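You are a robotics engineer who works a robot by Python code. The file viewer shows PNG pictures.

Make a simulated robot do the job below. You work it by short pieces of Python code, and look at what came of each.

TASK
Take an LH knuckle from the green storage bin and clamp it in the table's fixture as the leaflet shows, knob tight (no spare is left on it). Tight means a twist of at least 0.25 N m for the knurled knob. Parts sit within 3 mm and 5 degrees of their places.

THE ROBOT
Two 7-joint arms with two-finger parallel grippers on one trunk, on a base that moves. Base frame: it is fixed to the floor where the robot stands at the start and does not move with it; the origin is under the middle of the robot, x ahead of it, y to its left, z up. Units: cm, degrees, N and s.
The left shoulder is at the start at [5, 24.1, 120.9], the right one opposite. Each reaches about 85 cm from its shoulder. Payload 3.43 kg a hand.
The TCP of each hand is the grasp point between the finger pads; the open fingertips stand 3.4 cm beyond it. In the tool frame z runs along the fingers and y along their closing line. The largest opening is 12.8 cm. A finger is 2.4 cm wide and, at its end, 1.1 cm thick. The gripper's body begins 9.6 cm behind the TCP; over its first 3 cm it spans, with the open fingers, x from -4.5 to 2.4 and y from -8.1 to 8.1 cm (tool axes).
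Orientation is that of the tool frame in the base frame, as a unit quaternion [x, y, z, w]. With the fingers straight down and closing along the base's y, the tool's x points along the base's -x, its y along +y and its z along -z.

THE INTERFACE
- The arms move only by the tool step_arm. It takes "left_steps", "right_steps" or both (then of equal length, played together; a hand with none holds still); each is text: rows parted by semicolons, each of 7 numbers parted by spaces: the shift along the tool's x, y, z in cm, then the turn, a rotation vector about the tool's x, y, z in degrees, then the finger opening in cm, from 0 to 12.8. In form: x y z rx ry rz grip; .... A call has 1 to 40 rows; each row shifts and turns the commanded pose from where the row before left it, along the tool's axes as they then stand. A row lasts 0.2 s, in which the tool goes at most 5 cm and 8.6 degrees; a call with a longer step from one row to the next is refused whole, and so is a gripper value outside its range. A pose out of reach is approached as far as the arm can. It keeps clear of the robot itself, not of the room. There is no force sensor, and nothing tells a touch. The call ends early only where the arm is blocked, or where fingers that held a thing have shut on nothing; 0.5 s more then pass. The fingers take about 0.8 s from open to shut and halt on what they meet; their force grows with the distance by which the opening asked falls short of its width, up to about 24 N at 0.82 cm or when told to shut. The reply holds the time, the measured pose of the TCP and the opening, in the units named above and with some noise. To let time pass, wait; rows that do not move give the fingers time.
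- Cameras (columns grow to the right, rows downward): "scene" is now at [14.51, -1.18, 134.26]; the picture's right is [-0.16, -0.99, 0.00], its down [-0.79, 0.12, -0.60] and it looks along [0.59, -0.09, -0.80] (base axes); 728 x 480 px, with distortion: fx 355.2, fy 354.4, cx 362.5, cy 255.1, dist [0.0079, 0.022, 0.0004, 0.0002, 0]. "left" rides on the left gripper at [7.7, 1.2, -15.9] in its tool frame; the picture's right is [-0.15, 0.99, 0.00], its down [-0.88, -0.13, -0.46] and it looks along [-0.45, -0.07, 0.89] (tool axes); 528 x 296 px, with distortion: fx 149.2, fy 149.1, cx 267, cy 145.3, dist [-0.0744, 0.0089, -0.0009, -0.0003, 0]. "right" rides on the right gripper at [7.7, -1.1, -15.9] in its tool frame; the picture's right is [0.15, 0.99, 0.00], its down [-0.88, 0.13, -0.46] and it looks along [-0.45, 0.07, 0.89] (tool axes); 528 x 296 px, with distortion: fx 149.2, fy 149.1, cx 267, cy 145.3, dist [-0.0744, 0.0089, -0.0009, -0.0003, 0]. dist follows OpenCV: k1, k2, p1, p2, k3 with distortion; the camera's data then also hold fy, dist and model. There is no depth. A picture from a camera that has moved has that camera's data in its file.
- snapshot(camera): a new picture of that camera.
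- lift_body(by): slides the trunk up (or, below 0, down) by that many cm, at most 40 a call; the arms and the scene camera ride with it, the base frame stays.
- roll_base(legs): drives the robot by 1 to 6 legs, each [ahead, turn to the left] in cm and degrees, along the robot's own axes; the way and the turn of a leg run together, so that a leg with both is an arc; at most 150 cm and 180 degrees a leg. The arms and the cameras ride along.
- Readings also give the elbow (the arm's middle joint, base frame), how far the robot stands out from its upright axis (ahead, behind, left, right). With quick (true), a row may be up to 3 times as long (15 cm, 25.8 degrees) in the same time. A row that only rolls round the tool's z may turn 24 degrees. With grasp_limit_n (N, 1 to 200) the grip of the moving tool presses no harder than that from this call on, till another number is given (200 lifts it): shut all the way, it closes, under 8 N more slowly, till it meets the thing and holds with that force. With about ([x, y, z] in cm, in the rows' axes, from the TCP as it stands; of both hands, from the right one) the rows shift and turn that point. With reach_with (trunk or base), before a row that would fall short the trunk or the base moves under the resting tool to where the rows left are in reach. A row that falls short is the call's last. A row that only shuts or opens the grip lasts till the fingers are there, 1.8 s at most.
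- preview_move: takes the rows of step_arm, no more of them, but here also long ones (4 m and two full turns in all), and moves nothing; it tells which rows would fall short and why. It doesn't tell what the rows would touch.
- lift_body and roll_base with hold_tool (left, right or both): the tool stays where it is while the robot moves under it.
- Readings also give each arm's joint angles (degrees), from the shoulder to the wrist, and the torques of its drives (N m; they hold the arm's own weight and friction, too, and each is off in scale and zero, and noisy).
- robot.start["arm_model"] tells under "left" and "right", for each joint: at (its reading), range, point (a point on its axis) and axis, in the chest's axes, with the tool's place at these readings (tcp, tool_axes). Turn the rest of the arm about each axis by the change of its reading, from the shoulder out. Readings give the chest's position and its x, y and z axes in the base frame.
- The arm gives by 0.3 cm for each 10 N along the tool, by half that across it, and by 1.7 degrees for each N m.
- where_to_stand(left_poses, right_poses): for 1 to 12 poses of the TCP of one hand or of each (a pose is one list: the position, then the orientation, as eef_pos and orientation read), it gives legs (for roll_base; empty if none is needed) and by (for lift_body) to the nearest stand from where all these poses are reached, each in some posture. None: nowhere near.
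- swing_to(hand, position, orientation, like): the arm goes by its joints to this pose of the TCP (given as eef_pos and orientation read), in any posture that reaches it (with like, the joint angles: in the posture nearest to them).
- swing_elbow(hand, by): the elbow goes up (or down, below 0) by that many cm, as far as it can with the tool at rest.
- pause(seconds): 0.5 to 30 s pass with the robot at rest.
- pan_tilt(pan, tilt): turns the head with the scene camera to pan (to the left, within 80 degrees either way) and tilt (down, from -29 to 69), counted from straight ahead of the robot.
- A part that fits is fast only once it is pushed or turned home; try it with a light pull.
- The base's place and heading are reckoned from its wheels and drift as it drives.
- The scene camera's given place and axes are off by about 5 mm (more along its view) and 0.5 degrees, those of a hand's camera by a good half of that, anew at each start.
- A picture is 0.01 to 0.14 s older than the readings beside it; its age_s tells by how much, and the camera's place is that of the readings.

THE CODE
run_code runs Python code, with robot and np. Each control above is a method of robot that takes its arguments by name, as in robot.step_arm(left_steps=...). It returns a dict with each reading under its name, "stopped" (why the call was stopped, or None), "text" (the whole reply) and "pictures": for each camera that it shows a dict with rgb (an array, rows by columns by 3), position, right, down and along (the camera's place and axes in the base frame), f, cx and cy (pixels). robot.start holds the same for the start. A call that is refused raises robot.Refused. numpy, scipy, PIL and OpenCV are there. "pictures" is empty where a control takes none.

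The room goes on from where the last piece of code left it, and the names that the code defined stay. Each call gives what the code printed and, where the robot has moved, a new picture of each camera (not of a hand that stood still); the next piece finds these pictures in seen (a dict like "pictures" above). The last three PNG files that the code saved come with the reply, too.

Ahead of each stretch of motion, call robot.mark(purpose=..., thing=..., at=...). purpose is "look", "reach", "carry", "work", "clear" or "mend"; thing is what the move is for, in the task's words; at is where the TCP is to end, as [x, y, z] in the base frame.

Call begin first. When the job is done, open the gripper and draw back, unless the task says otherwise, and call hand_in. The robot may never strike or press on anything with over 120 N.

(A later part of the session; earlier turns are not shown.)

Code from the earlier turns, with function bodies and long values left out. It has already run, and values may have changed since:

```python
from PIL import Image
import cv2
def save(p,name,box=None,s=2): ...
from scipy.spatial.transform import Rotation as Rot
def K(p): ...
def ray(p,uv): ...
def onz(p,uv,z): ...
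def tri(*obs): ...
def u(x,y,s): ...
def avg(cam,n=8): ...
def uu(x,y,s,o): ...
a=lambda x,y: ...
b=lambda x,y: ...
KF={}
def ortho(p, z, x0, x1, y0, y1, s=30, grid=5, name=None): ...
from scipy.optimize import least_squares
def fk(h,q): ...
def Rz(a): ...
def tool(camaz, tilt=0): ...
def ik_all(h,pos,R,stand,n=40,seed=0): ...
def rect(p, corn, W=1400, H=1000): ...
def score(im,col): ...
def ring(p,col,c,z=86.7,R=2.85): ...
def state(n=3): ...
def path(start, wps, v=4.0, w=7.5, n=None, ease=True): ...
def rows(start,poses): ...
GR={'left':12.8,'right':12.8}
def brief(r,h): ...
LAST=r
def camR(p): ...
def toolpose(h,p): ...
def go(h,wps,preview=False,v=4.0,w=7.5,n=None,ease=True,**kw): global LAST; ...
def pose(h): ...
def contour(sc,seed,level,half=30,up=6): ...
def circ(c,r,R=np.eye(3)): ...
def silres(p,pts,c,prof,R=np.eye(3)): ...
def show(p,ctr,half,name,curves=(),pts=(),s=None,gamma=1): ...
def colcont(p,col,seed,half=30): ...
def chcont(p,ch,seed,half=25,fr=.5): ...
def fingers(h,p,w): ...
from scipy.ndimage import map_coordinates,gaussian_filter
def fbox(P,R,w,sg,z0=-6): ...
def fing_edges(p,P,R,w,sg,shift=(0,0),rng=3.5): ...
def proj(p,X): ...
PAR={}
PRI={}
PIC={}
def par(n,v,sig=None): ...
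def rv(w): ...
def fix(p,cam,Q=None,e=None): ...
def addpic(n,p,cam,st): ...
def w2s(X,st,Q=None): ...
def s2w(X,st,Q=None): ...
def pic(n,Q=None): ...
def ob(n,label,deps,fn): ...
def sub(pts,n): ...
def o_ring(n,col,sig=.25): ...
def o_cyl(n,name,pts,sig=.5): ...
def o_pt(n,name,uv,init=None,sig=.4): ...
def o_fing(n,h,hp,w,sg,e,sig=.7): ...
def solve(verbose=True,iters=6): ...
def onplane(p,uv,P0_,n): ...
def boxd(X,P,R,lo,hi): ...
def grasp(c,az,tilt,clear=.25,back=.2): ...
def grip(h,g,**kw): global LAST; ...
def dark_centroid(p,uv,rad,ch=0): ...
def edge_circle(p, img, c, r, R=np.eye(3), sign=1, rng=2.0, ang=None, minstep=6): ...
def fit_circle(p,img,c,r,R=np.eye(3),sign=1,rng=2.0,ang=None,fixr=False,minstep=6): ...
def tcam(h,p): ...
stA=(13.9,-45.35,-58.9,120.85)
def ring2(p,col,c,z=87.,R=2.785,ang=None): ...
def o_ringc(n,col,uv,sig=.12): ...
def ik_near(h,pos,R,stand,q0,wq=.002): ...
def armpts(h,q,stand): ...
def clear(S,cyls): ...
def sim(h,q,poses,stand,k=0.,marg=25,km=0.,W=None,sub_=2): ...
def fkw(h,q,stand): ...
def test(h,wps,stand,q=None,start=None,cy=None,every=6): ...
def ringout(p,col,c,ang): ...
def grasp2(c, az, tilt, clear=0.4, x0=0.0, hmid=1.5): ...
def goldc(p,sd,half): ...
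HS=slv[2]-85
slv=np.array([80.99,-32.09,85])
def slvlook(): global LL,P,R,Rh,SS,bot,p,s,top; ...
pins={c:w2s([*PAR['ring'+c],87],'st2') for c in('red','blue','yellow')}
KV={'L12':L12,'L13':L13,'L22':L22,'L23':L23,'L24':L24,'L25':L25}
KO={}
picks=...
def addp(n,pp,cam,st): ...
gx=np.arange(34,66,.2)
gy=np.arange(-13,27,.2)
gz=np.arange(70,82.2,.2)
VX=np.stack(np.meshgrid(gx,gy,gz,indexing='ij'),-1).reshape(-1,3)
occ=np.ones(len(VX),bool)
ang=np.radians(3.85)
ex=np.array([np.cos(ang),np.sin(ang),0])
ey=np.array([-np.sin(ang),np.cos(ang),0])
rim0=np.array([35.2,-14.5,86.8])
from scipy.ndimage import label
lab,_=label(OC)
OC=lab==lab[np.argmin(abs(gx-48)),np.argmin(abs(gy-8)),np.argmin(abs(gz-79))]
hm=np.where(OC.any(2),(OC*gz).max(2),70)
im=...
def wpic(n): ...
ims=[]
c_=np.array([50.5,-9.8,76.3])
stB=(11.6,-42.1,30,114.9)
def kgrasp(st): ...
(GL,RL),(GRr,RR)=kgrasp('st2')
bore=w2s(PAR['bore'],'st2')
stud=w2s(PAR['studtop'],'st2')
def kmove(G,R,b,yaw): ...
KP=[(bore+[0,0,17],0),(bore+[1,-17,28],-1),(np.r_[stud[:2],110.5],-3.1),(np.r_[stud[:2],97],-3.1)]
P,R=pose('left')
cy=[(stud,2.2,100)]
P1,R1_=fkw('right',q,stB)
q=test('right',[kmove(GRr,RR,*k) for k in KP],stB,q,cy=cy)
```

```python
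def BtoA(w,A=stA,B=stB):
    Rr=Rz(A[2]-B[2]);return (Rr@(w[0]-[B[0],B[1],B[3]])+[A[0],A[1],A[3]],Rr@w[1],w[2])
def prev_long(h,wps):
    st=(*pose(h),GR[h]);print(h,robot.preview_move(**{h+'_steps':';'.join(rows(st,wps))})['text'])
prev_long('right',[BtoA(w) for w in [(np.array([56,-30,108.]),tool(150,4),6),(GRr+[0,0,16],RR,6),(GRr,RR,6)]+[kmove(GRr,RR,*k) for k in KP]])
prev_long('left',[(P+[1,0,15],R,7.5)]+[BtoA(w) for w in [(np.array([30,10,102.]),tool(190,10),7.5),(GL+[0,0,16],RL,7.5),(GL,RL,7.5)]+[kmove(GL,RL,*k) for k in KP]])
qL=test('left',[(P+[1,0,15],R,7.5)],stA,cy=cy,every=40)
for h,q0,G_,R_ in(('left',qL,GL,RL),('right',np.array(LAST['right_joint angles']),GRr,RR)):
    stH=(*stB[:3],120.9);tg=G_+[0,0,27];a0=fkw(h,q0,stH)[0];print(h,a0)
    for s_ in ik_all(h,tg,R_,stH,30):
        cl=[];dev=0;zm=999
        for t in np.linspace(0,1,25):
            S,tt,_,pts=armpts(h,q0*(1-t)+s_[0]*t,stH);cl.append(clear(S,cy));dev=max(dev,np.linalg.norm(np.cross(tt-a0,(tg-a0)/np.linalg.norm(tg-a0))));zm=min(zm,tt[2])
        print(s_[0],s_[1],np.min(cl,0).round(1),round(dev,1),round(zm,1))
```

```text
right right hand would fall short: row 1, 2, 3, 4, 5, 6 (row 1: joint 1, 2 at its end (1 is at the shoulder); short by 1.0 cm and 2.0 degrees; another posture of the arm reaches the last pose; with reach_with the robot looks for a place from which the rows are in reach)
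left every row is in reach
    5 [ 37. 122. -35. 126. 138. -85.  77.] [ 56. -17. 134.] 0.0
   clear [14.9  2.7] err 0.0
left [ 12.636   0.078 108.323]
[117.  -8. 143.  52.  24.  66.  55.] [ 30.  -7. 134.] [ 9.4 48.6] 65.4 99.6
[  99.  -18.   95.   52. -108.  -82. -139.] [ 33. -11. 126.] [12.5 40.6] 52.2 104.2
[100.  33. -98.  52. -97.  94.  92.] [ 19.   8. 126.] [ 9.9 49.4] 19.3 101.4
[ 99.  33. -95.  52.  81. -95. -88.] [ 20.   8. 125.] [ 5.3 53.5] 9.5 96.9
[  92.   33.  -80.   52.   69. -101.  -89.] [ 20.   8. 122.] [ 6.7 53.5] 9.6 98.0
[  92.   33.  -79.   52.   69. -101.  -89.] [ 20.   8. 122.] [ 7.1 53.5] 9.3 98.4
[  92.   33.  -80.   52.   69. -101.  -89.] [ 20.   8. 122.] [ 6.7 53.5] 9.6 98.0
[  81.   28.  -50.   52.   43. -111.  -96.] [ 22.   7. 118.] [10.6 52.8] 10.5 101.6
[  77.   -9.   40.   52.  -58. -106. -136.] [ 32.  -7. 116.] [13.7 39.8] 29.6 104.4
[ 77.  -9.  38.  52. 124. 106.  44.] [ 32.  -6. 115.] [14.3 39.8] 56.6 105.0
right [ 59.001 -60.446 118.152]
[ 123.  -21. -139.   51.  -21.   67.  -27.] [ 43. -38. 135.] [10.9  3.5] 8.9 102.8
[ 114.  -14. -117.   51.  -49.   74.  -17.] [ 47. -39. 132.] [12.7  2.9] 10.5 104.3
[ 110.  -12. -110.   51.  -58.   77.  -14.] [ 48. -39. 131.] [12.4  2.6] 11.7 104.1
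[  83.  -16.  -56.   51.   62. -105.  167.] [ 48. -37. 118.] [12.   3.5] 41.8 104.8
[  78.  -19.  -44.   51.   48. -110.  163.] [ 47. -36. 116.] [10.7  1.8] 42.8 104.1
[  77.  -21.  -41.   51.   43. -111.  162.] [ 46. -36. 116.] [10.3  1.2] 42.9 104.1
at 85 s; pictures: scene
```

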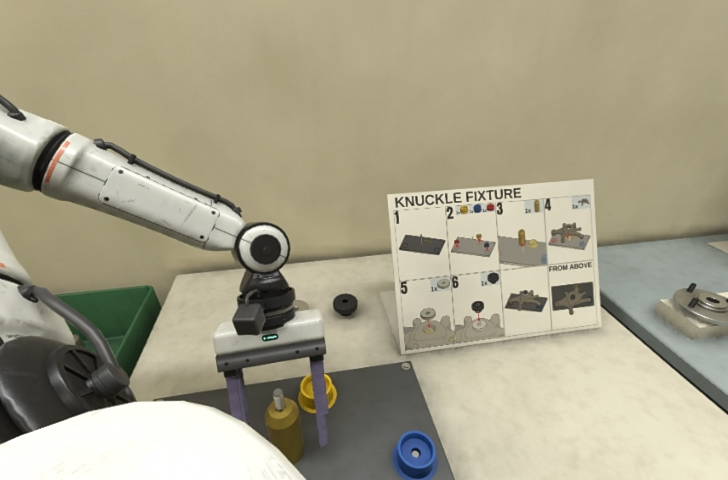

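```python
for hd,z in((30,114.9),(34,112.9),(37,112.9)):
    sB=(11.6,-42.1,hd,z);print('=====',sB)
    for h,G_,R_,q0 in(('left',GL,RL,[95,35,-85,55,75,-95,-88]),('right',GRr,RR,[105,-11,-100,55,-65,80,-12])):
        q,e=ik_near(h,G_+[0,0,22],R_,sB,np.array(q0,float));print(h,q.round(0),round(e,2))
        q=test(h,[(G_,R_,6)],sB,q,cy=cy,every=40)
        q=test(h,[kmove(G_,R_,*k) for k in KP],sB,q,cy=cy,every=7)
```

```text
===== (11.6, -42.1, 30, 114.9)
left [ 96.  33. -86.  51.  75. -99. -89.] 0.0
    7 [ 78.  29. -95.  45.  75. -75. -85.] [ 21.   6. 109.] 0.0
   clear [-1.1 50.9] err 0.0
    6 [101.  33. -96.  60.  83. -98. -81.] [ 19.   8. 120.] 0.0
    13 [ 117.   16. -102.   82.  106. -101.  -45.] [ 24.   1. 128.] 0.0
    20 [ 121.  -15. -107.   73.  120.  -91.  -28.] [ 31. -15. 130.] 0.0
    23 [ 114.  -17. -112.   76.  114.  -83.  -24.] [ 33. -14. 126.] 0.0
   clear [0.3 7.8] err 0.0
right [ 107.  -11. -101.   50.  -66.   82.  -13.] 0.0
    7 [  83.  -14. -110.   46.  -81.   65.  -13.] [ 49. -38. 111.] 0.0
   clear [-0.2  7.1] err 0.0
    6 [106.  -2. -96.  64. -72.  83.  -6.] [ 52. -43. 123.] 0.0
    13 [122.  46. -97. 116. -63.  87.  -0.] [ 55. -69. 127.] 0.0
    20 [ 129.   94. -101.  136.  -68.  103.  -22.] [ 44. -87. 114.] 0.0
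    23 [ 118.   99. -109.  141.  -83.   92.  -27.] [ 41. -88. 113.] 0.0
   clear [1.2 7.5] err 0.0
===== (11.6, -42.1, 34, 112.9)
left [ 98.  23. -86.  41.  75. -99. -94.] 0.0
    7 [ 79.  21. -95.  37.  75. -77. -90.] [ 21.   5. 107.] 0.0
   clear [-1.1 50.6] err 0.0
    6 [103.  25. -95.  51.  84. -98. -86.] [ 20.   6. 119.] 0.0
    13 [ 118.    9. -101.   74.  107. -102.  -50.] [ 23.  -1. 127.] 0.0
    20 [ 124.  -20. -105.   67.  122.  -93.  -33.] [ 29. -16. 128.] 0.0
    23 [ 116.  -21. -111.   72.  117.  -85.  -29.] [ 31. -16. 125.] 0.0
   clear [0.3 7.8] err 0.0
right [ 109.   -5. -101.   56.  -66.   83.   -9.] 0.0
    7 [  87.   -6. -110.   56.  -80.   64.   -7.] [ 52. -38. 111.] 0.0
   clear [-0.2  6.4] err 0.0
    6 [109.   4. -97.  69. -70.  84.  -3.] [ 54. -43. 123.] 0.0
    13 [127.  50. -98. 117. -60.  90.   1.] [ 56. -68. 126.] 0.0
    20 [132.  99. -97. 137. -64. 111. -20.] [ 45. -86. 111.] 0.0
    23 [ 121.  107. -104.  142.  -79.   99.  -26.] [ 41. -88. 109.] 0.0
   clear [1.2 6.8] err 0.0
===== (11.6, -42.1, 37, 112.9)
left [ 98.  15. -87.  31.  74. -98. -99.] 0.0
    7 [ 79.  12. -93.  26.  75. -76. -95.] [ 22.   2. 107.] 0.0
   clear [-1.1 49.3] err 0.0
    6 [101.  18. -94.  44.  82. -98. -89.] [ 20.   4. 119.] 0.0
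    13 [ 117.    5.  -99.   70.  105. -103.  -52.] [ 23.  -2. 127.] 0.0
    20 [ 113.  -22.  -92.   64.  106. -103.  -31.] [ 30. -15. 124.] 0.0
    23 [ 108.  -23. -102.   68.  105.  -93.  -28.] [ 31. -15. 121.] 0.0
   clear [0.3 7.8] err 0.0
right [ 110.    0. -102.   61.  -66.   82.   -6.] 0.0
    7 [  88.   -1. -110.   61.  -81.   63.   -4.] [ 53. -38. 111.] 0.0
   clear [-0.2  6.5] err 0.0
    6 [109.   8. -98.  73. -70.  83.  -1.] [ 55. -43. 123.] 0.0
    13 [129.  54. -99. 120. -59.  90.   3.] [ 57. -68. 125.] 0.0
    20 [ 58. 119. -35. 138. -56.  89. -34.] [ 38. -87. 122.] 0.0
    23 [ 57. 119. -53. 144. -70.  75. -35.] [ 38. -87. 121.] 0.0
   clear [1.2 6.9] err 2.15
at 85 s; pictures: none, as the robot has not moved
```

```python
go('left',[(P+[1,0,15],R,8)])
robot.mark(purpose="reach",thing="LH knuckle in the green storage bin",at=GRr.round(1).tolist())
tg=BtoA((GRr+[0,0,29],RR,6),stA,(*stB[:3],120.85));print(tg[0])
r=robot.swing_to(hand='right',position=tg[0].round(2).tolist(),orientation=Rot.from_matrix(tg[1]).as_quat().round(5).tolist(),like=[112,-12,-110,51,-58,78,-14]);LAST=r;brief(r,'right');print(r['t'])
```

```text
left pos [56.07, -45.46, 108.28] w 8.11 q [30.1, 127.4, -33.7, 126.4, 142.4, -80.8, 70.9] elb [54.63, -17.54, 137.24] tq [1.66, 7.91, 3.48, -2.41, 0.53, -0.16, 0.03] chest [13.96, -45.46, 120.92] stopped: None
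[ 50.775 -83.296 107.438]
right pos [50.84, -83.45, 107.47] w 12.78 q [110.8, -12.3, -107.2, 49.1, -58.5, 80.2, -14.5] elb [17.6, -81.86, 130.92] tq [13.69, 2.18, 5.3, -4.0, 0.15, 0.03, 0.01] chest [13.96, -45.46, 120.87] stopped: None
91.4
at 91 s; pictures: scene, right, left
```

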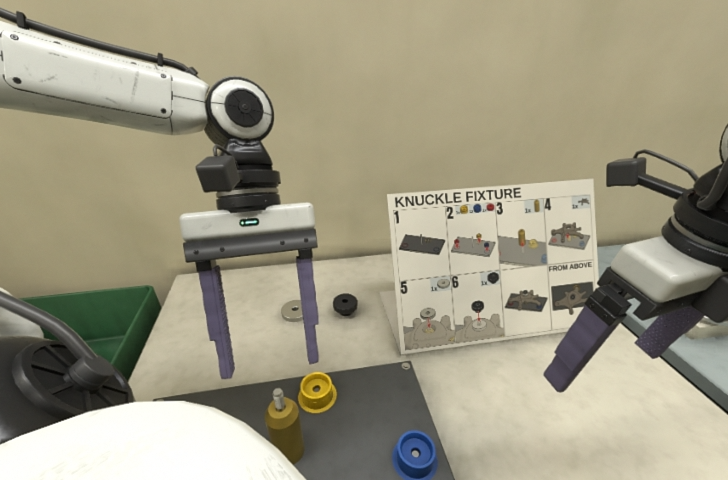

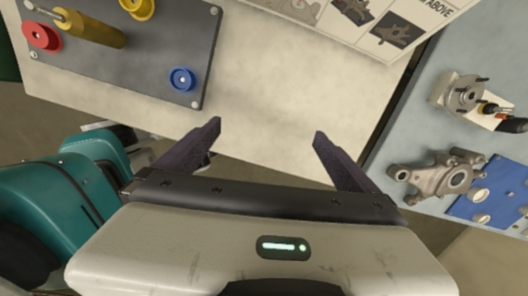

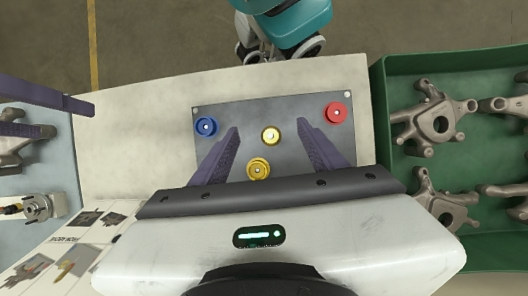

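```python
R27=avg('right');S27=avg('scene');L27=avg('left')
r=robot.roll_base(legs=[[-4,10],[0,79]]);LAST=r;print(r['text'])
if not r['stopped']:
    r=robot.pan_tilt(pan=-5,tilt=52);LAST=r
```

```text
t: 96.0
left_eef_pos: [11.58, 0.07, 108.36]
left_orientation: [0.725, -0.653, 0.162, 0.148]
left_width: 8.11
left_joint angles: [29.9, 127.4, -33.7, 126.2, 142.5, -80.8, 70.7]
left_joint torques: [1.62, 8.09, 3.71, -2.42, 0.49, -0.18, 0.09]
left_elbow: [-16.33, -1.38, 136.99]
right_eef_pos: [49.34, -5.11, 107.4]
right_orientation: [0.617, 0.784, 0.042, -0.053]
right_width: 12.78
right_joint angles: [110.8, -12.6, -107.2, 48.9, -58.6, 80.4, -14.5]
right_joint torques: [14.23, 2.86, 5.29, -3.7, 0.1, -0.08, 0.05]
right_elbow: [48.11, -38.06, 130.82]
trunk travel left (down, up): [-38.0, 2.1]
robot x, y, heading: [11.46, -42.3, 31.4]
stands out: [59.6, 28.0, 56.1, 30.2]
chest position: [11.63, -42.15, 120.87]
chest axes: [[0.8531, 0.5218, -0.0001], [-0.5218, 0.8531, 0.0001], [0.0002, 0.0, 1.0]]
head pan, tilt: [51.9, 33.0]
at 98 s; pictures: scene, right, left
```

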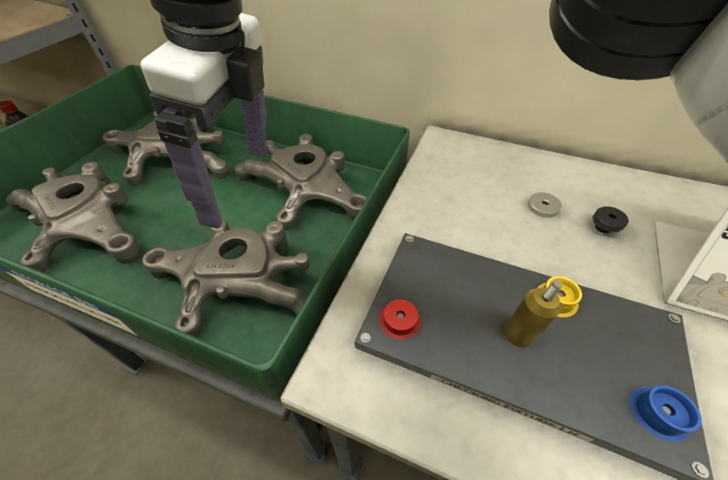

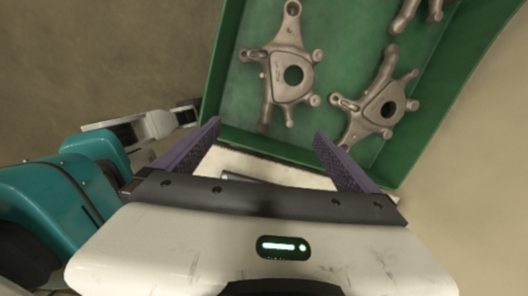

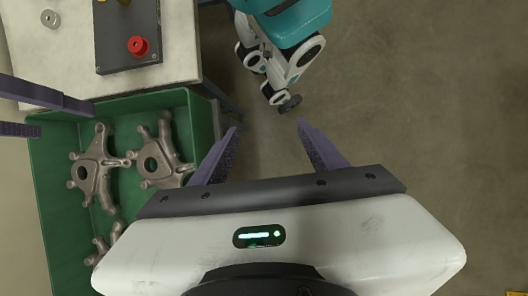

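```python
S28=avg('scene');R28=avg('right');L28=avg('left')
par('st3',PAR['st2'],3)
addp('S28',S28,'scene','st3');addp('R28',R28,'right','st3');addp('L28',L28,'left','st3');addp('R27',R27,'right','st2');addp('S27',S27,'scene','st2')
s=pic('S28')
A_=np.array([onz(s,(233,247),81.22),onz(s,(400,315),88.6),onz(s,(667,409),88.6)]);B_=np.array([PAR['bore'],[*PAR['ringred'],88.6],[*PAR['ringblue'],88.6]])
def f_(v):
    PAR['st3']=v;return (w2s(B_,'st3')-A_)[:,:2].ravel()
v=least_squares(f_,PAR['st2'].copy());PAR['st3']=v.x;print(v.x,v.fun)
def o_circ(n,name,r,ch,sign=1,sig=.25,rng=2.5,ang=None,fixr=False):
    q=pic(n);c=w2s(PAR[name],PIC[n][2]);f=fit_circle(q,q['rgb'][...,ch],c,r,sign=sign,rng=rng,ang=ang,fixr=fixr);print(n,name,(f[0]-c).round(2),round(f[1],2),f[2],round(f[3],2))
    if f[3]<.35 and f[2]>15: o_pt(n,name,proj(q,f[0])[0],sig=sig)
    return f
par('hred',[*PAR['ringred'],88.65],[.06,.06,.1]);par('hblue',[*PAR['ringblue'],88.65],[.06,.06,.1])
for n in('S28','R28','L28'): o_circ(n,'bore',2.68,0)
o_circ('S28','hred',.65,0);o_circ('S28','hblue',.65,2);o_circ('S28','keye',1.72,0,sig=.4);o_circ('R28','keye',1.72,0,sig=.4)
for n,h,hp,w in(('S27','left',L27,8.11),('S27','right',R27,12.78),('R27','right',R27,12.78)):
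    Pp,Rr=toolpose(h,hp)
    for sg in(-1,1):
        e=fing_edges(pic(n),Pp,Rr,w,sg,rng=2.5)
        if len(e)>3: o_fing(n,h,hp,w,sg,e,.8)
solve(['left','right','scene','st3','bore','keye','studtop','hred','hblue'],4)
def feats(st): return [circ(w2s(PAR['bore'],st),2.68),circ(w2s(PAR['keye'],st),1.72),np.vstack([circ(w2s(PAR[k],st),r_) for k,r_ in(('bossL',1.55),('bossM',1.55),('bossR',1.2),('nub',.7),('tie',.7))])]
q=pic('R28');show(q,(285,70),70,'a.png',feats('st3'),s=7)
q=pic('S28');show(q,(228,275),90,'b.png',feats('st3'),s=6)
stud=w2s(PAR['studtop'],'st3');show(q,(540,310),45,'c.png',[circ(stud,.48),circ([*stud[:2],96.88],1.45),circ([*stud[:2],87],2.125),circ(w2s([*PAR['ringyellow'],89.55],'st3'),2.4)]);
```

```text
[-0.571 -0.45  -0.172] [-0.083 -0.117  0.162  0.094 -0.079  0.023]
S28 bore [-0.19 -0.03  0.  ] 2.66 60 0.09
R28 bore [-0.16  0.06  0.  ] 2.67 60 0.07
L28 bore [-0.18 -0.07  0.  ] 2.64 60 0.09
S28 hred [-0.04 -0.09  0.  ] 0.65 57 0.31
S28 hblue [ 0.05 -0.1   0.  ] 0.68 60 0.42
S28 keye [-0.3  -0.23  0.  ] 1.7 53 0.36
R28 keye [-0.17 -0.04  0.  ] 1.73 60 0.15
scene [ 0.074 -0.053  0.095  0.231 -0.054  0.037] +- [0.05 0.06 0.04 0.05 0.05 0.04]
left [ 0.044  0.248 -0.052 -0.26  -0.103  0.094] +- [0.02 0.03 0.05 0.06 0.04 0.05]
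right [-0.159 -0.045  0.223 -0.252  0.005  0.072] +- [0.04 0.05 0.07 0.1  0.07 0.07]
studtop [ 55.86  -44.387  99.968] +- [0.06 0.06 0.05]
bore [53.109  7.447 81.209] +- [0.06 0.05 0.07]
keye [46.582 23.417 77.282] +- [0.07 0.08 0.09]
st3 [-0.548 -0.482  0.052] +- [0.15 0.08 0.17]
hred [ 50.158 -28.195  88.646] +- [0.06 0.05 0.1 ]
hblue [ 52.714 -61.677  88.65 ] +- [0.06 0.06 0.1 ]
worst [(1.72, 'S1', 'fing'), (1.69, 'S0', 'keye'), (1.59, 'L13', 'bossM'), (1.56, 'S0', 'nub'), (1.25, 'S17', 'studtop'), (1.1, 'L13', 'keye'), (1.05, 'R1', 'bossL'), (0.96, 'L1', 'scrFL')] median 0.33
a.png origin (215, 0) scale 7
b.png origin (138, 185) scale 6
c.png origin (495, 265) scale 10
at 98 s; pictures: a.png, b.png, c.png
```

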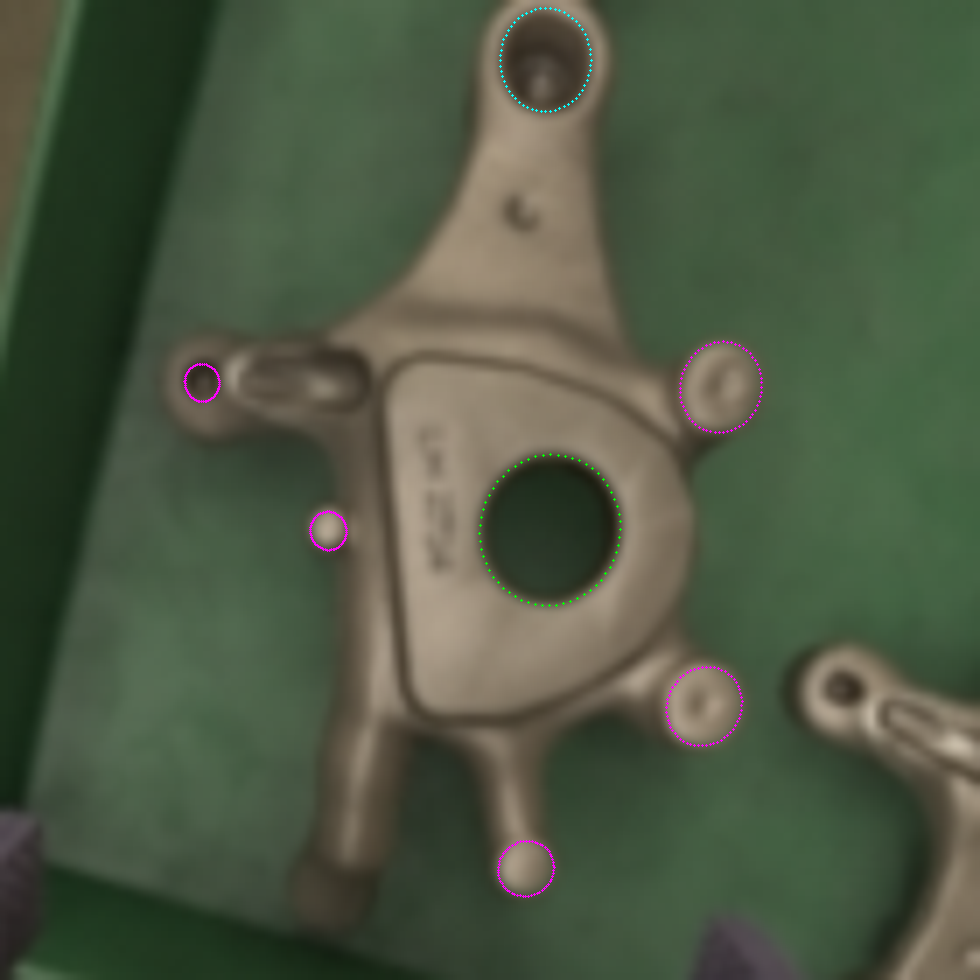

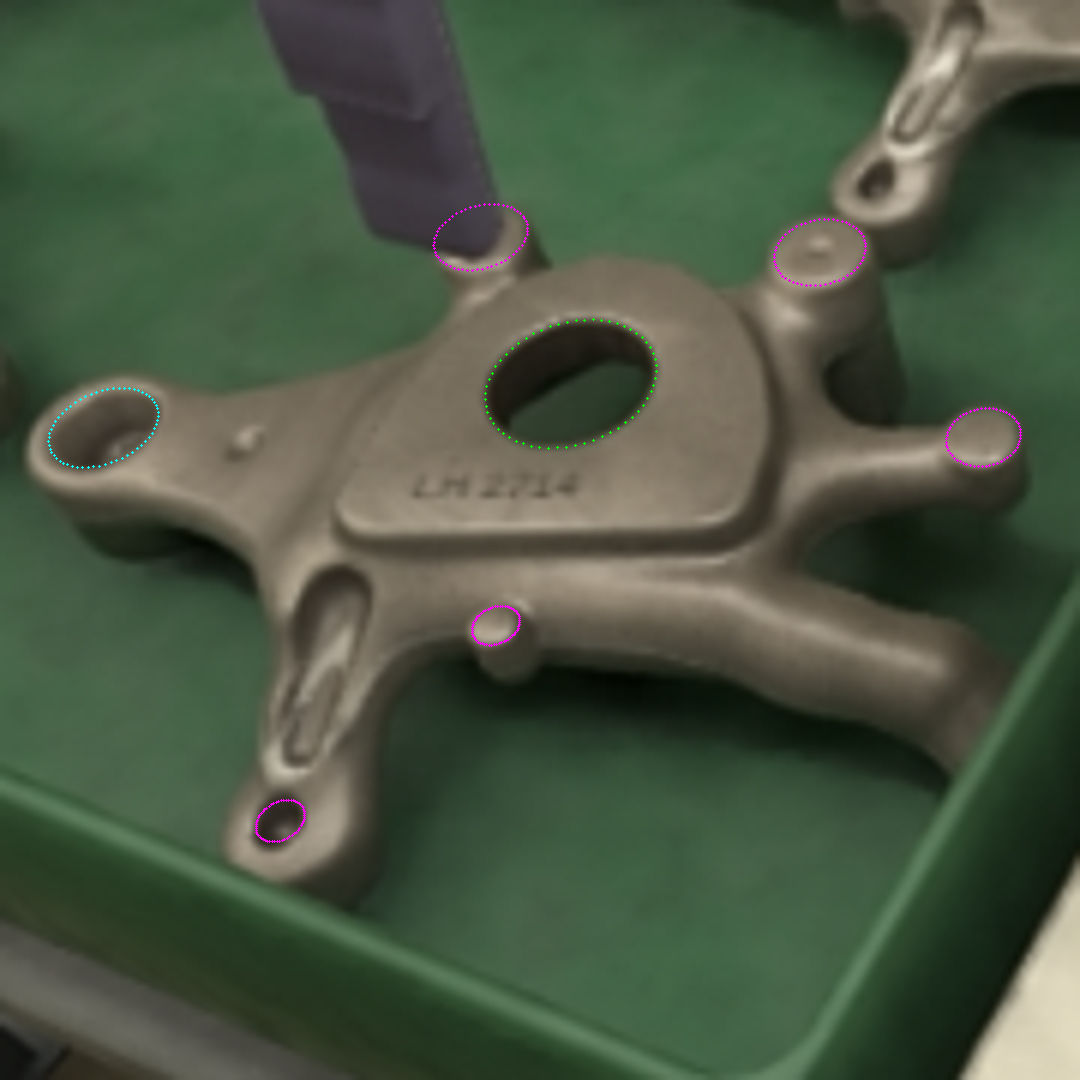

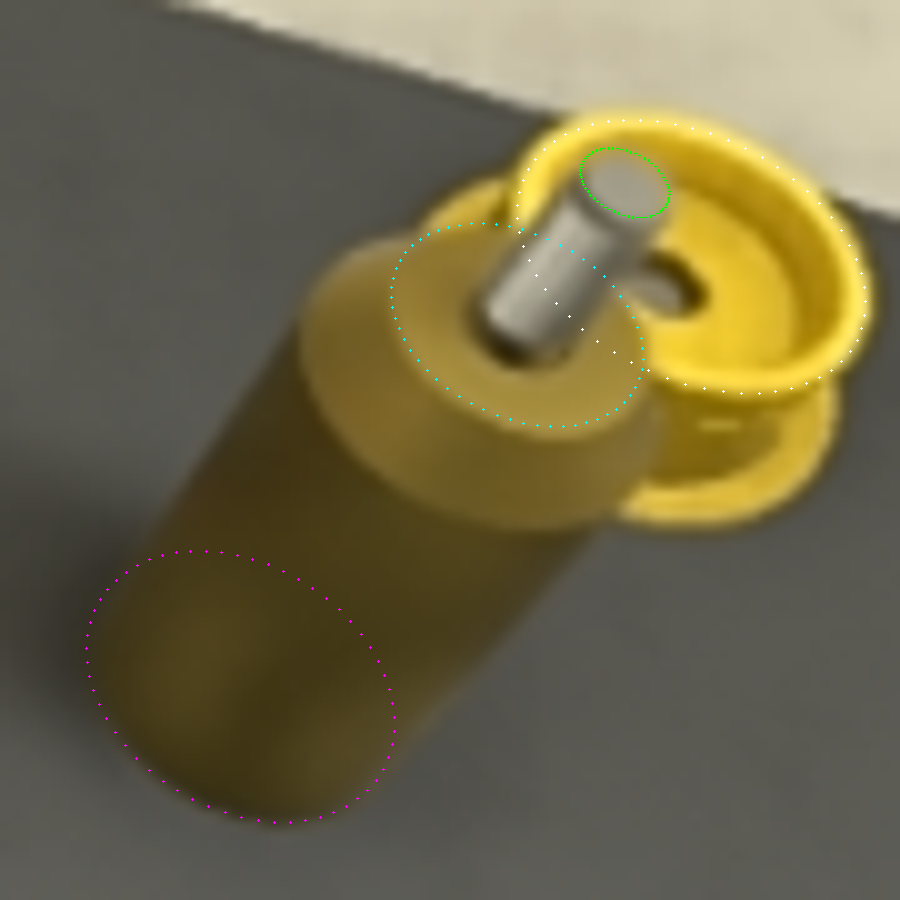

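```python
o_pt('S28','studtop',uu(627,186,10,(495,265)),sig=.3);o_pt('S28','hblue',proj(pic('S28'),fit_circle(pic('S28'),S28['rgb'][...,2],w2s(PAR['hblue'],'st3'),.65)[0])[0],sig=.5)
for k,xy in dict(bossL=(721,388),bossM=(702,706),bossR=(526,869),nub=(328,531),tie=(203,382)).items(): o_pt('R28',k,uu(*xy,7,(215,0)),sig=.35)
solve(['st3'],3)
stB=(11.55,-42.2,31.4,114.9)
(GL,RL),(GRr,RR)=kgrasp('st3');bore=w2s(PAR['bore'],'st3');stud=w2s(PAR['studtop'],'st3');cy=[(stud,2.2,100)]
print(GL,GRr,bore,stud)
tg=GL+[0,0,25];q,e=ik_near('left',tg,RL,(*stB[:3],120.9),np.array([96,33,-90,51,77,-97,-89.]));print(q,e)
robot.mark(purpose="reach",thing="LH knuckle in the green storage bin",at=GL.round(1).tolist())
r=robot.swing_to(hand='left',position=tg.round(2).tolist(),orientation=Rot.from_matrix(RL).as_quat().round(5).tolist(),like=q.round(1).tolist());LAST=r;brief(r,'left')
if not r['stopped']:
    r=robot.lift_body(by=-6);LAST=r;print(r['text'])
```

```text
st3 [-0.59  -0.499  0.008] +- [0.09 0.07 0.09]
worst [(1.74, 'S0', 'keye'), (1.72, 'S1', 'fing'), (1.51, 'S0', 'nub'), (1.51, 'L13', 'bossM'), (1.18, 'S17', 'studtop'), (1.12, 'L13', 'keye'), (1.07, 'R1', 'bossL'), (0.96, 'L1', 'scrFL')] median 0.315
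[46.221 21.825 77.849] [49.822 -5.362 78.438] [52.507  6.951 81.204] [ 55.261 -44.89   99.965]
[ 94.847  31.65  -90.068  50.821  76.596 -95.108 -88.437] 2.307710457838652e-05
left pos [46.22, 21.84, 102.96] w 8.11 q [92.4, 32.0, -84.4, 51.9, 72.0, -97.1, -88.7] elb [18.97, 7.84, 122.25] tq [16.74, -0.28, 3.75, 0.58, -0.42, 0.14, 0.09] chest [11.62, -42.24, 120.96] stopped: None
t: 102.7
left_eef_pos: [46.18, 21.82, 96.97]
left_orientation: [0.604, 0.786, 0.082, -0.105]
left_width: 8.11
left_joint angles: [93.9, 31.7, -87.0, 51.3, 74.1, -96.5, -88.6]
left_joint torques: [16.51, -0.74, 3.61, 0.29, -0.49, 0.12, 0.08]
left_elbow: [18.67, 7.89, 116.77]
right_eef_pos: [49.26, -5.04, 101.57]
right_orientation: [0.618, 0.784, 0.043, -0.054]
right_width: 12.78
right_joint angles: [110.9, -12.6, -106.9, 48.7, -58.6, 80.7, -14.6]
right_joint torques: [13.42, 2.28, 4.66, -3.67, -0.01, -0.12, 0.05]
right_elbow: [47.89, -38.06, 125.0]
trunk travel left (down, up): [-32.0, 8.1]
robot x, y, heading: [11.45, -42.3, 31.5]
stands out: [69.1, 28.0, 44.5, 30.2]
chest position: [11.6, -42.19, 114.73]
chest axes: [[0.853, 0.522, 0.0001], [-0.522, 0.853, 0.0], [-0.0001, -0.0001, 1.0]]
head pan, tilt: [-5.0, 51.9]
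at 103 s; pictures: scene, right, left
```

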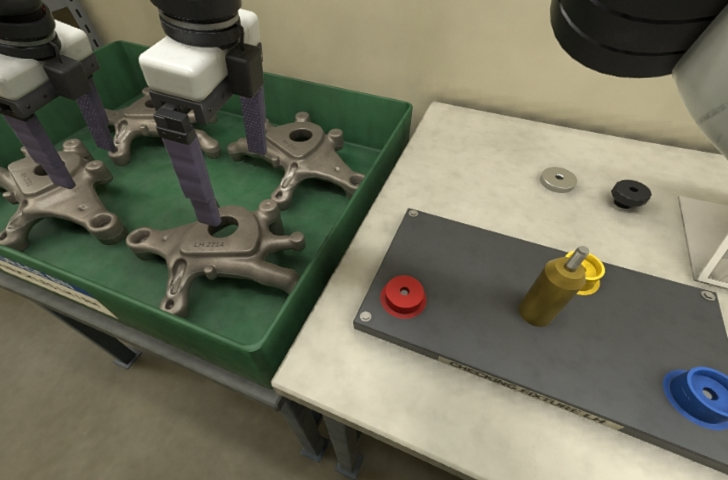

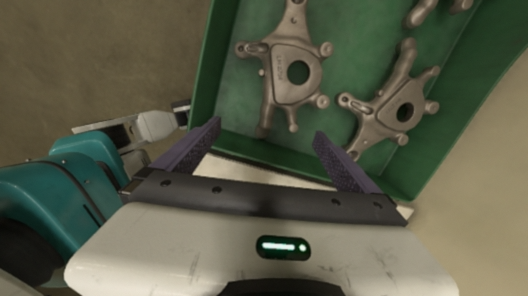

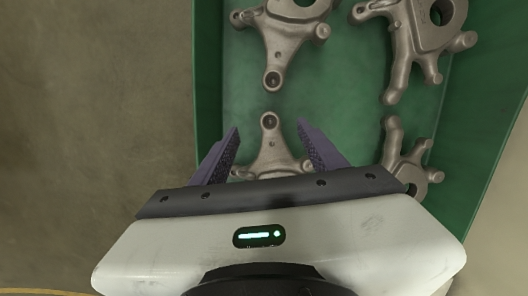

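```python
def run2(sl,pl,sr,pr,preview=False,**kw):
    global LAST
    a_,b_=rows(sl,pl),rows(sr,pr)
    if preview:
        r=robot.preview_move(left_steps=';'.join(a_[:40]),right_steps=';'.join(b_[:40]));print(len(a_),'rows',r['text']);return r
    r=robot.step_arm(left_steps=';'.join(a_),right_steps=';'.join(b_),**kw);LAST=r;GR['left']=pl[-1][2];GR['right']=pr[-1][2];brief(r,'left');brief(r,'right');return r
def go2(wl,wr,preview=False,v=4.,w=7.5):
    sl=(*pose('left'),GR['left']);sr=(*pose('right'),GR['right']);n=max(len(path(sl,wl,v,w)),len(path(sr,wr,v,w)))
    return run2(sl,path(sl,wl,v,w,n),sr,path(sr,wr,v,w,n),preview)
KP=[(bore+[0,0,17],0),(bore+[1,-17,28],-1),(np.r_[stud[:2],110.5],-3.1),(np.r_[stud[:2],97],-3.1)]
q=go2([(GL,RL,7.5)]+[kmove(GL,RL,*k) for k in KP],[(GRr,RR,5.8)]+[kmove(GRr,RR,*k) for k in KP],preview=True,v=4.5)
if 'fall short' not in q['text']:
    go2([(GL+[0,0,6],RL,7.5)],[(GRr+[0,0,6.5],RR,5.8)],v=3.5)
    L29=avg('left');R29=avg('right');S29=avg('scene');print(pose('left')[0]-GL,pose('right')[0]-GRr)
    def padlines(G_,R_,w):
        out=[]
        for sg in(-1,1):
            c=np.array([(1.2,sg*w/2,1.3),(-1.2,sg*w/2,1.3),(-1.2,sg*(w/2+1.1),1.3),(1.2,sg*(w/2+1.1),1.3),(1.2,sg*w/2,1.3)]);out.append(G_+np.vstack([np.linspace(c[i],c[i+1],12) for i in range(4)])@R_.T)
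        return np.vstack(out)
    show(fix(L29,'left'),(268,130),55,'a.png',feats('st3')[1:2]+[padlines(GL,RL,7.5),padlines(GL,RL,5.1)],s=9,gamma=.7)
    show(fix(R29,'right'),(272,110),65,'b.png',feats('st3')[2:]+[padlines(GRr,RR,5.8),padlines(GRr,RR,3.6)],s=8,gamma=.7)
```

```text
27 rows every row is in reach
left pos [46.2, 21.77, 83.77] w 7.5 q [80.6, 30.7, -88.0, 49.1, 70.4, -83.4, -86.0] elb [19.38, 7.18, 110.59] tq [17.14, 1.0, 3.6, 0.44, -0.55, 0.03, 0.09] chest [11.64, -42.22, 114.94] stopped: None
right pos [49.7, -5.41, 84.78] w 5.82 q [94.8, -12.4, -115.6, 52.5, -67.7, 64.5, -11.4] elb [49.67, -37.52, 116.53] tq [14.93, 1.0, 5.54, -2.86, 0.08, 0.0, 0.03] chest [11.64, -42.22, 114.94] stopped: None
[ 0.002 -0.105  5.875] [ 0.036 -0.117  6.398]
a.png origin (213, 75) scale 9
b.png origin (207, 45) scale 8
at 105 s; pictures: scene, right, left, a.png, b.png
```

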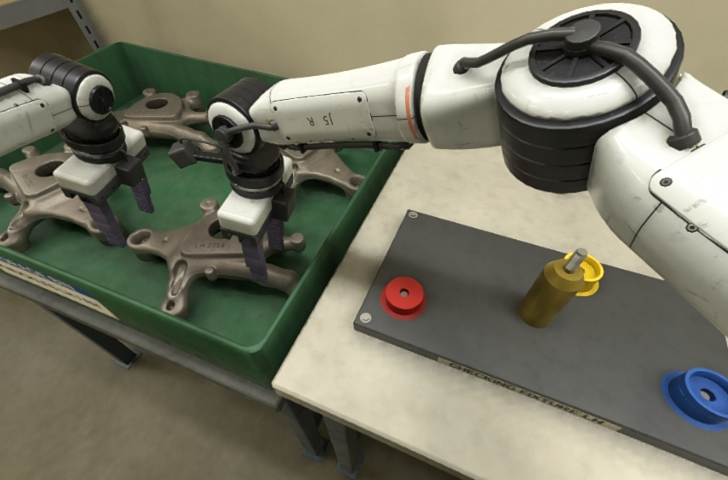

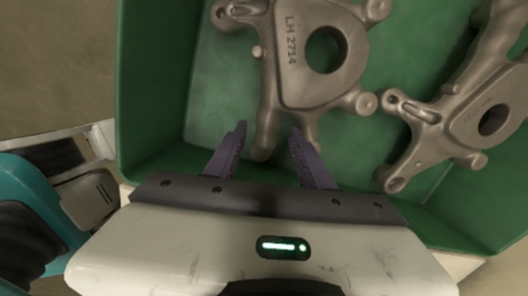

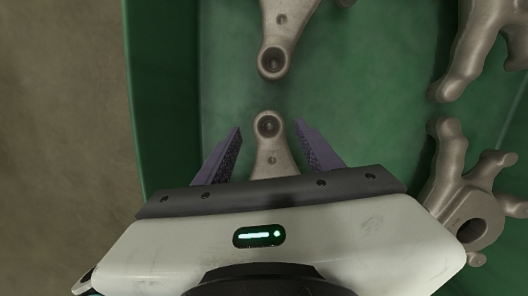

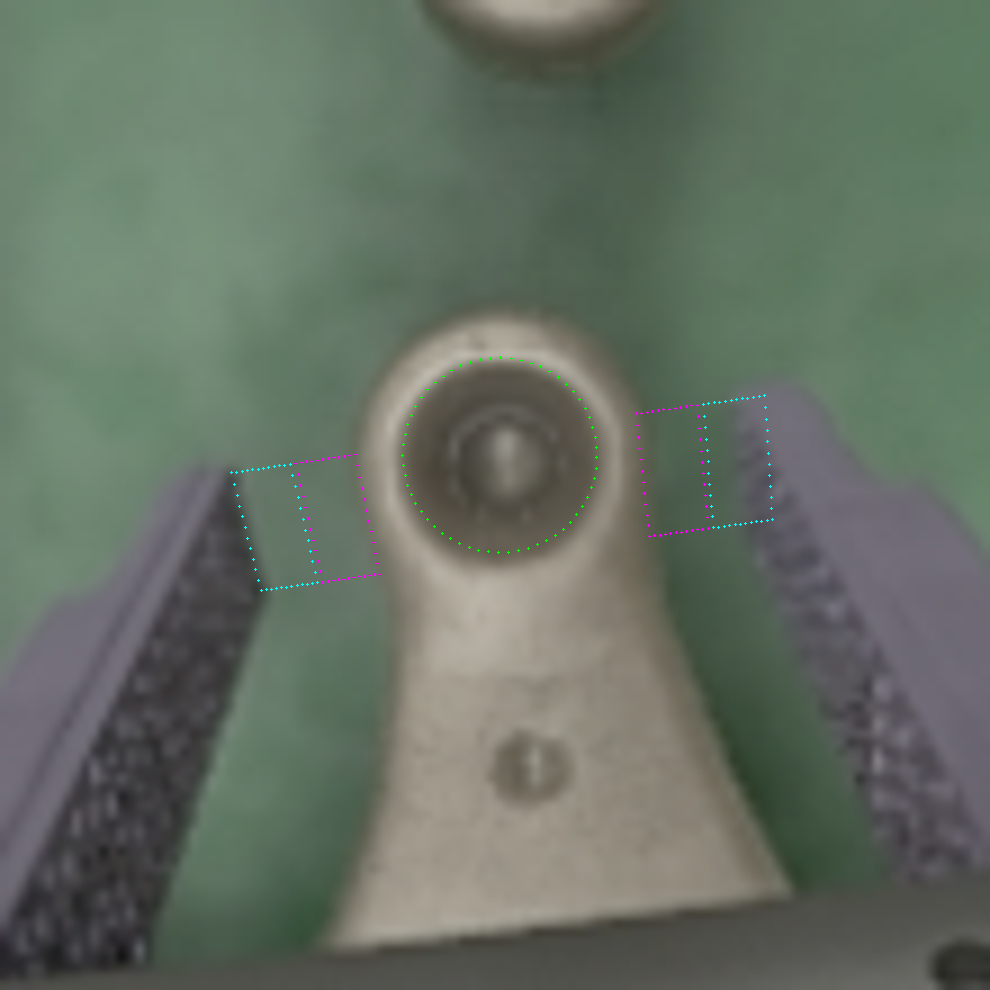

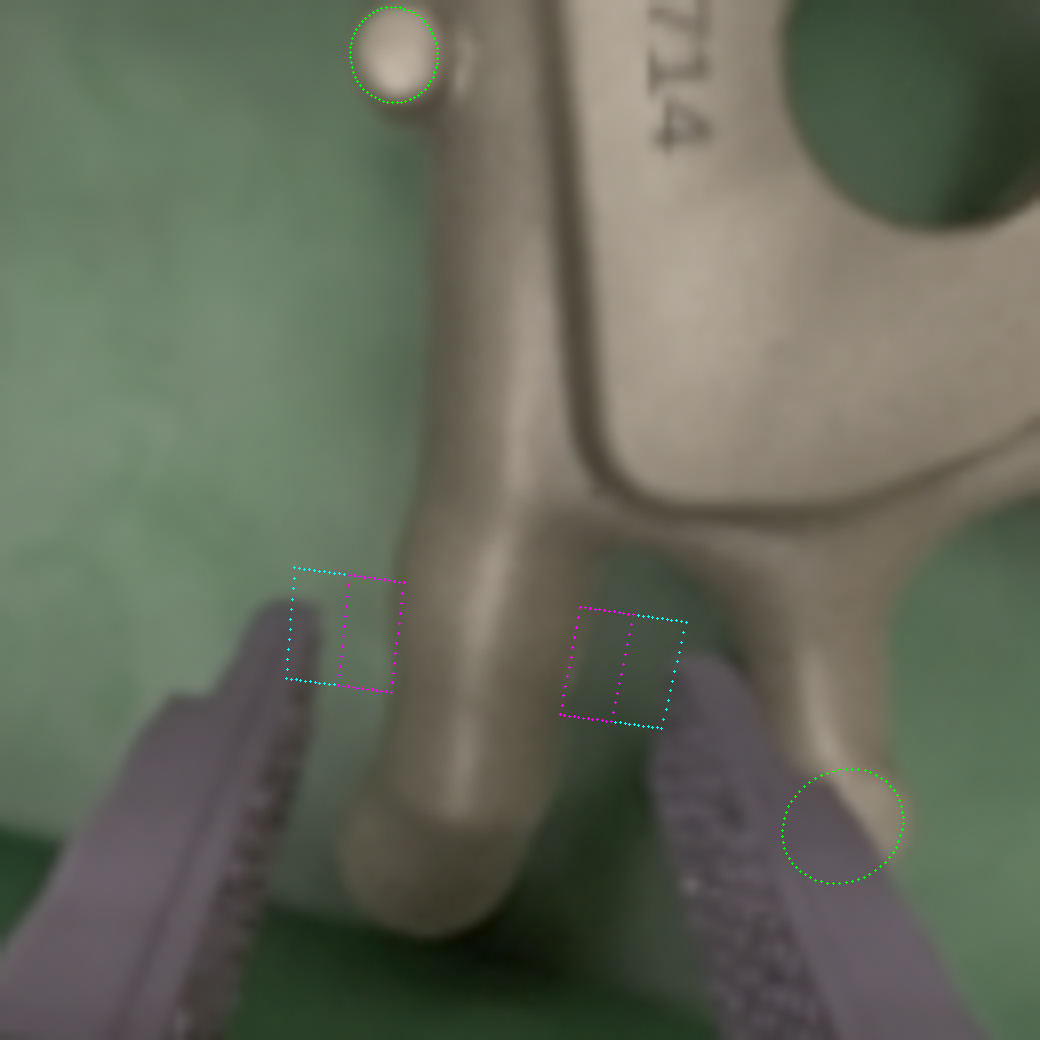

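```python
GRr=GRr-.06*RR[:,1];GL=GL+.02*RL[:,1]-.05*RL[:,0]
go2([(GL,RL,7.5)],[(GRr,RR,5.8)],v=2.2)
tq0={h:np.array(LAST[h+'_joint torques']) for h in('left','right')}
if not LAST['stopped']:
    r=robot.step_arm(left_steps='0 0 0 0 0 0 0',right_steps='0 0 0 0 0 0 0');LAST=r;GR['left']=GR['right']=0;brief(r,'left');brief(r,'right')
L30=avg('left');R30=avg('right');S30=avg('scene');print(pose('left')[0]-GL,pose('right')[0]-GRr)
show(fix(L30,'left'),(268,130),55,'a.png',feats('st3')[1:2],s=8,gamma=.7)
show(fix(R30,'right'),(310,100),100,'b.png',feats('st3'),s=5,gamma=.7);
```

```text
left pos [46.08, 21.86, 77.88] w 7.5 q [74.9, 27.1, -87.7, 42.0, 68.9, -77.3, -87.8] elb [20.04, 6.05, 107.65] tq [17.48, 1.34, 3.04, 0.54, -0.48, 0.04, 0.09] chest [11.62, -42.23, 114.94] stopped: None
right pos [49.55, -5.27, 78.57] w 5.82 q [86.8, -14.6, -118.2, 46.6, -70.3, 60.3, -14.3] elb [48.64, -37.16, 112.39] tq [14.51, -0.02, 4.96, -2.53, 0.02, -0.11, 0.0] chest [11.62, -42.23, 114.94] stopped: None
left pos [46.13, 21.88, 77.88] w 5.28 q [74.9, 27.2, -87.7, 42.1, 68.8, -77.2, -87.8] elb [20.57, 5.75, 107.59] tq [16.17, 1.15, 2.88, -0.01, -0.04, -0.76, 0.26] chest [11.64, -42.22, 114.94] stopped: None
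right pos [49.5, -5.3, 78.55] w 4.19 q [86.9, -14.4, -118.2, 47.1, -70.3, 60.1, -14.1] elb [48.7, -36.66, 112.24] tq [15.2, 0.59, 4.45, -3.42, -0.58, -0.32, 0.0] chest [11.64, -42.22, 114.94] stopped: None
[-0.044  0.057 -0.082] [-0.149  0.076  0.003]
a.png origin (213, 75) scale 8
b.png origin (210, 0) scale 5
at 107 s; pictures: scene, right, left, a.png, b.png
```

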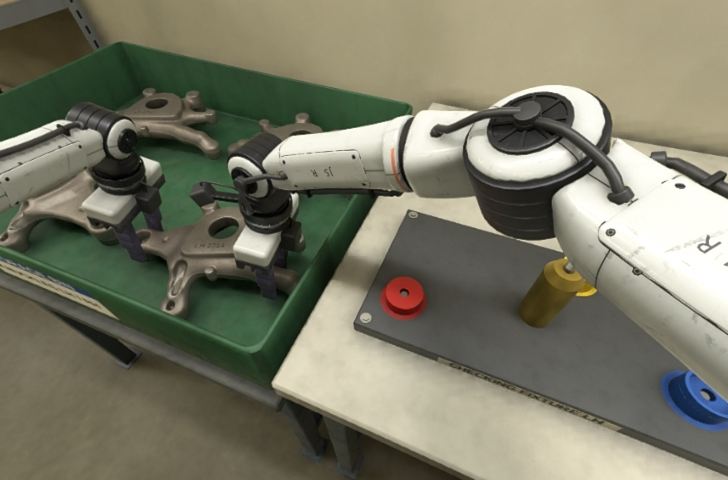

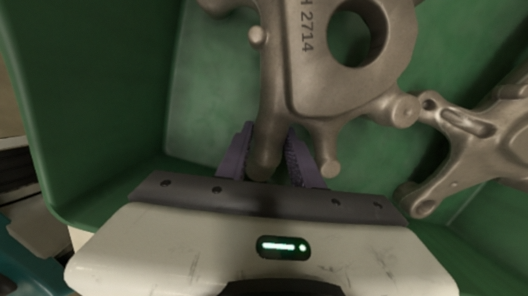

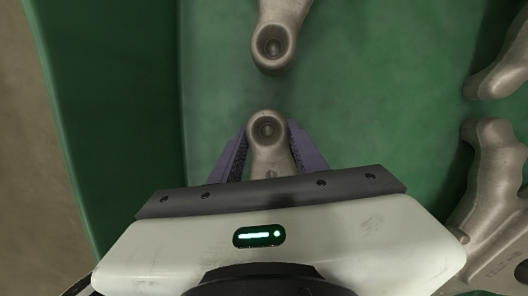

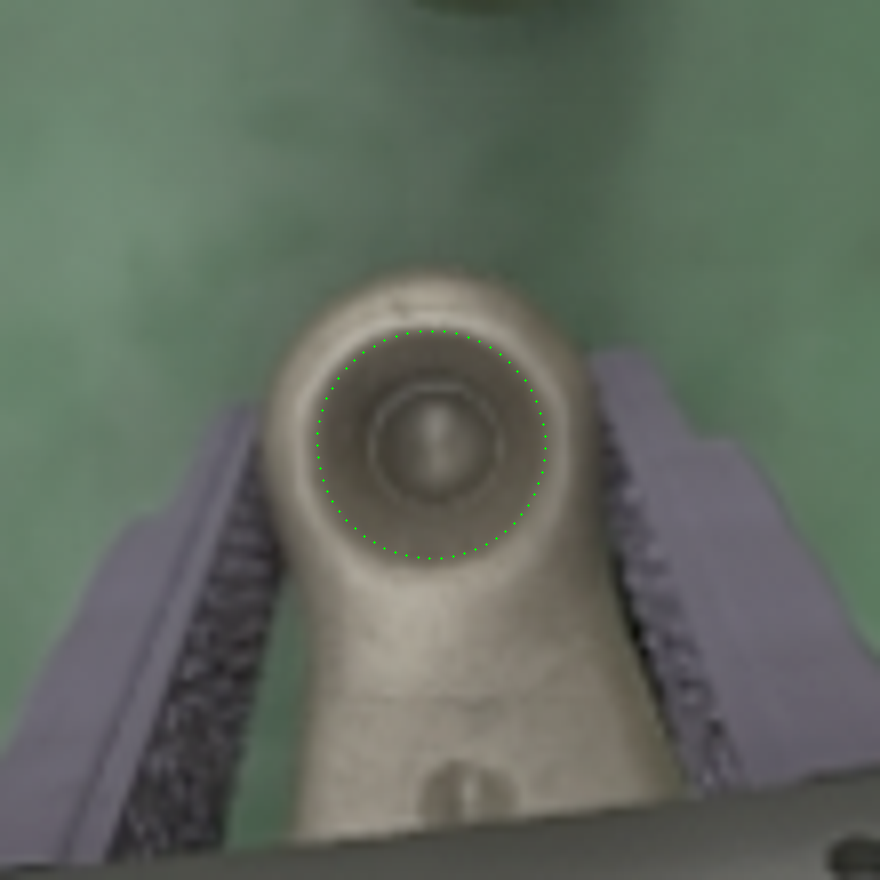

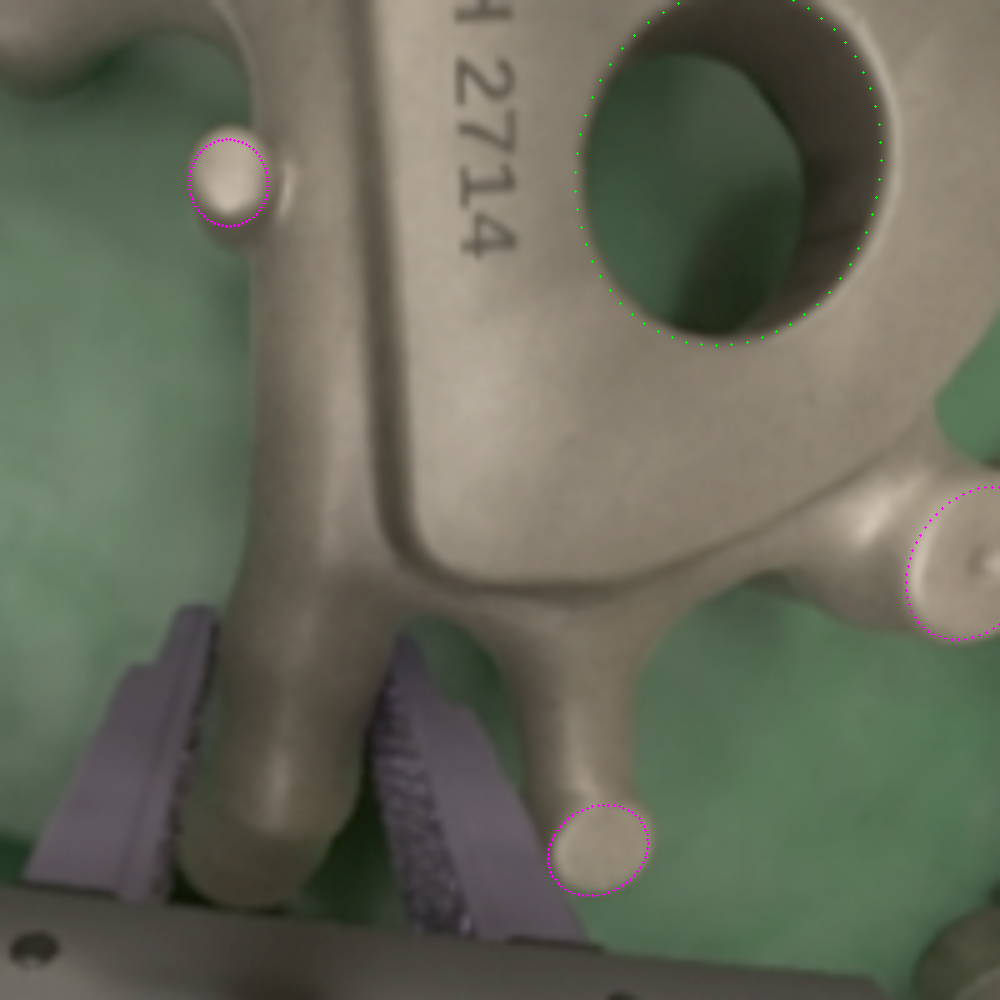

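```python
def rigid(b0,wps,preview=False,v=3.,w=3.,**kw):
    # wps: (bore position, rotation matrix relative to now)
    sl=(*pose('left'),0);sr=(*pose('right'),0);ps=path((b0,np.eye(3),0),[(np.array(b_,float),Q,0) for b_,Q in wps],v,w)
    return run2(sl,[(b_+Q@(sl[0]-b0),Q@sl[1],0) for b_,Q,_ in ps],sr,[(b_+Q@(sr[0]-b0),Q@sr[1],0) for b_,Q,_ in ps],preview,**kw)
robot.mark(purpose="carry",thing="LH knuckle onto the fixture (leaflet step 4)",at=kmove(GRr,RR,*KP[-1])[0].round(1).tolist())
PL0,RL0=pose('left');PR0,RR0=pose('right')
rigid(bore,[(bore+[0,0,5],np.eye(3))],v=1.5)
L31=avg('left');R31=avg('right');S31=avg('scene')
for h,P_,R_ in(('left',PL0,RL0),('right',PR0,RR0)): print(h,pose(h)[0]-P_,np.degrees(Rot.from_matrix(pose(h)[1]@R_.T).as_rotvec()),np.array(LAST[h+'_joint torques'])-tq0[h])
def ana(a_,b_,box,s):
    g1=a_['rgb'].mean(2);g2=b_['rgb'].mean(2);im=np.dstack([g1,g2,g2]);im=(255*(im/255)**.7).astype(np.uint8)
    return np.array(Image.fromarray(im).crop(box).resize(((box[2]-box[0])*s,(box[3]-box[1])*s),Image.BICUBIC))
Image.fromarray(ana(R30,R31,(200,0,440,200),5)).save('a.png');Image.fromarray(ana(L30,L31,(215,95,325,190),8)).save('b.png')
def wrench(h,tq,tq_0,stand):
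    q=LAST[h+'_joint angles'];t,Rt,pts,ax=fk(h,q);J=np.vstack([np.cross(ax,t-pts).T/100,ax.T]);C=Rz(stand[2]);w_=np.linalg.lstsq(J.T,np.array(tq)-tq_0,rcond=None)[0];return (C@w_[:3]).round(1),(C@w_[3:]).round(2)
for h in tq0: print(h,wrench(h,LAST[h+'_joint torques'],tq0[h],stB))
```

```text
left pos [46.24, 22.04, 82.64] w 5.26 q [79.8, 29.3, -87.2, 46.1, 70.3, -83.8, -88.2] elb [19.89, 6.89, 110.02] tq [25.9, 0.46, 5.69, 0.82, -1.14, 0.64, 0.45] chest [11.85, -41.95, 114.9] stopped: None
right pos [49.67, -5.14, 83.2] w 4.18 q [93.9, -13.0, -117.4, 51.8, -66.6, 62.7, -12.5] elb [49.45, -37.58, 115.73] tq [22.81, -0.17, 10.33, -4.76, 0.42, -0.79, 0.02] chest [11.85, -41.95, 114.9] stopped: None
left [-0.123  0.168  4.949] [-0.772  1.263 -0.174] [ 8.42 -0.88  2.65  0.28 -0.66  0.6   0.36]
right [0.016 0.151 4.741] [-0.189 -0.114 -0.08 ] [ 8.3  -0.15  5.37 -2.23  0.4  -0.68  0.02]
left (array([ 4.8,  0.9, 12.5]), array([0.04, 0.43, 0.46]))
right (array([ 0.4,  3.7, 18.4]), array([-0.71,  0.65,  0.14]))
at 109 s; pictures: scene, right, left, a.png, b.png
```

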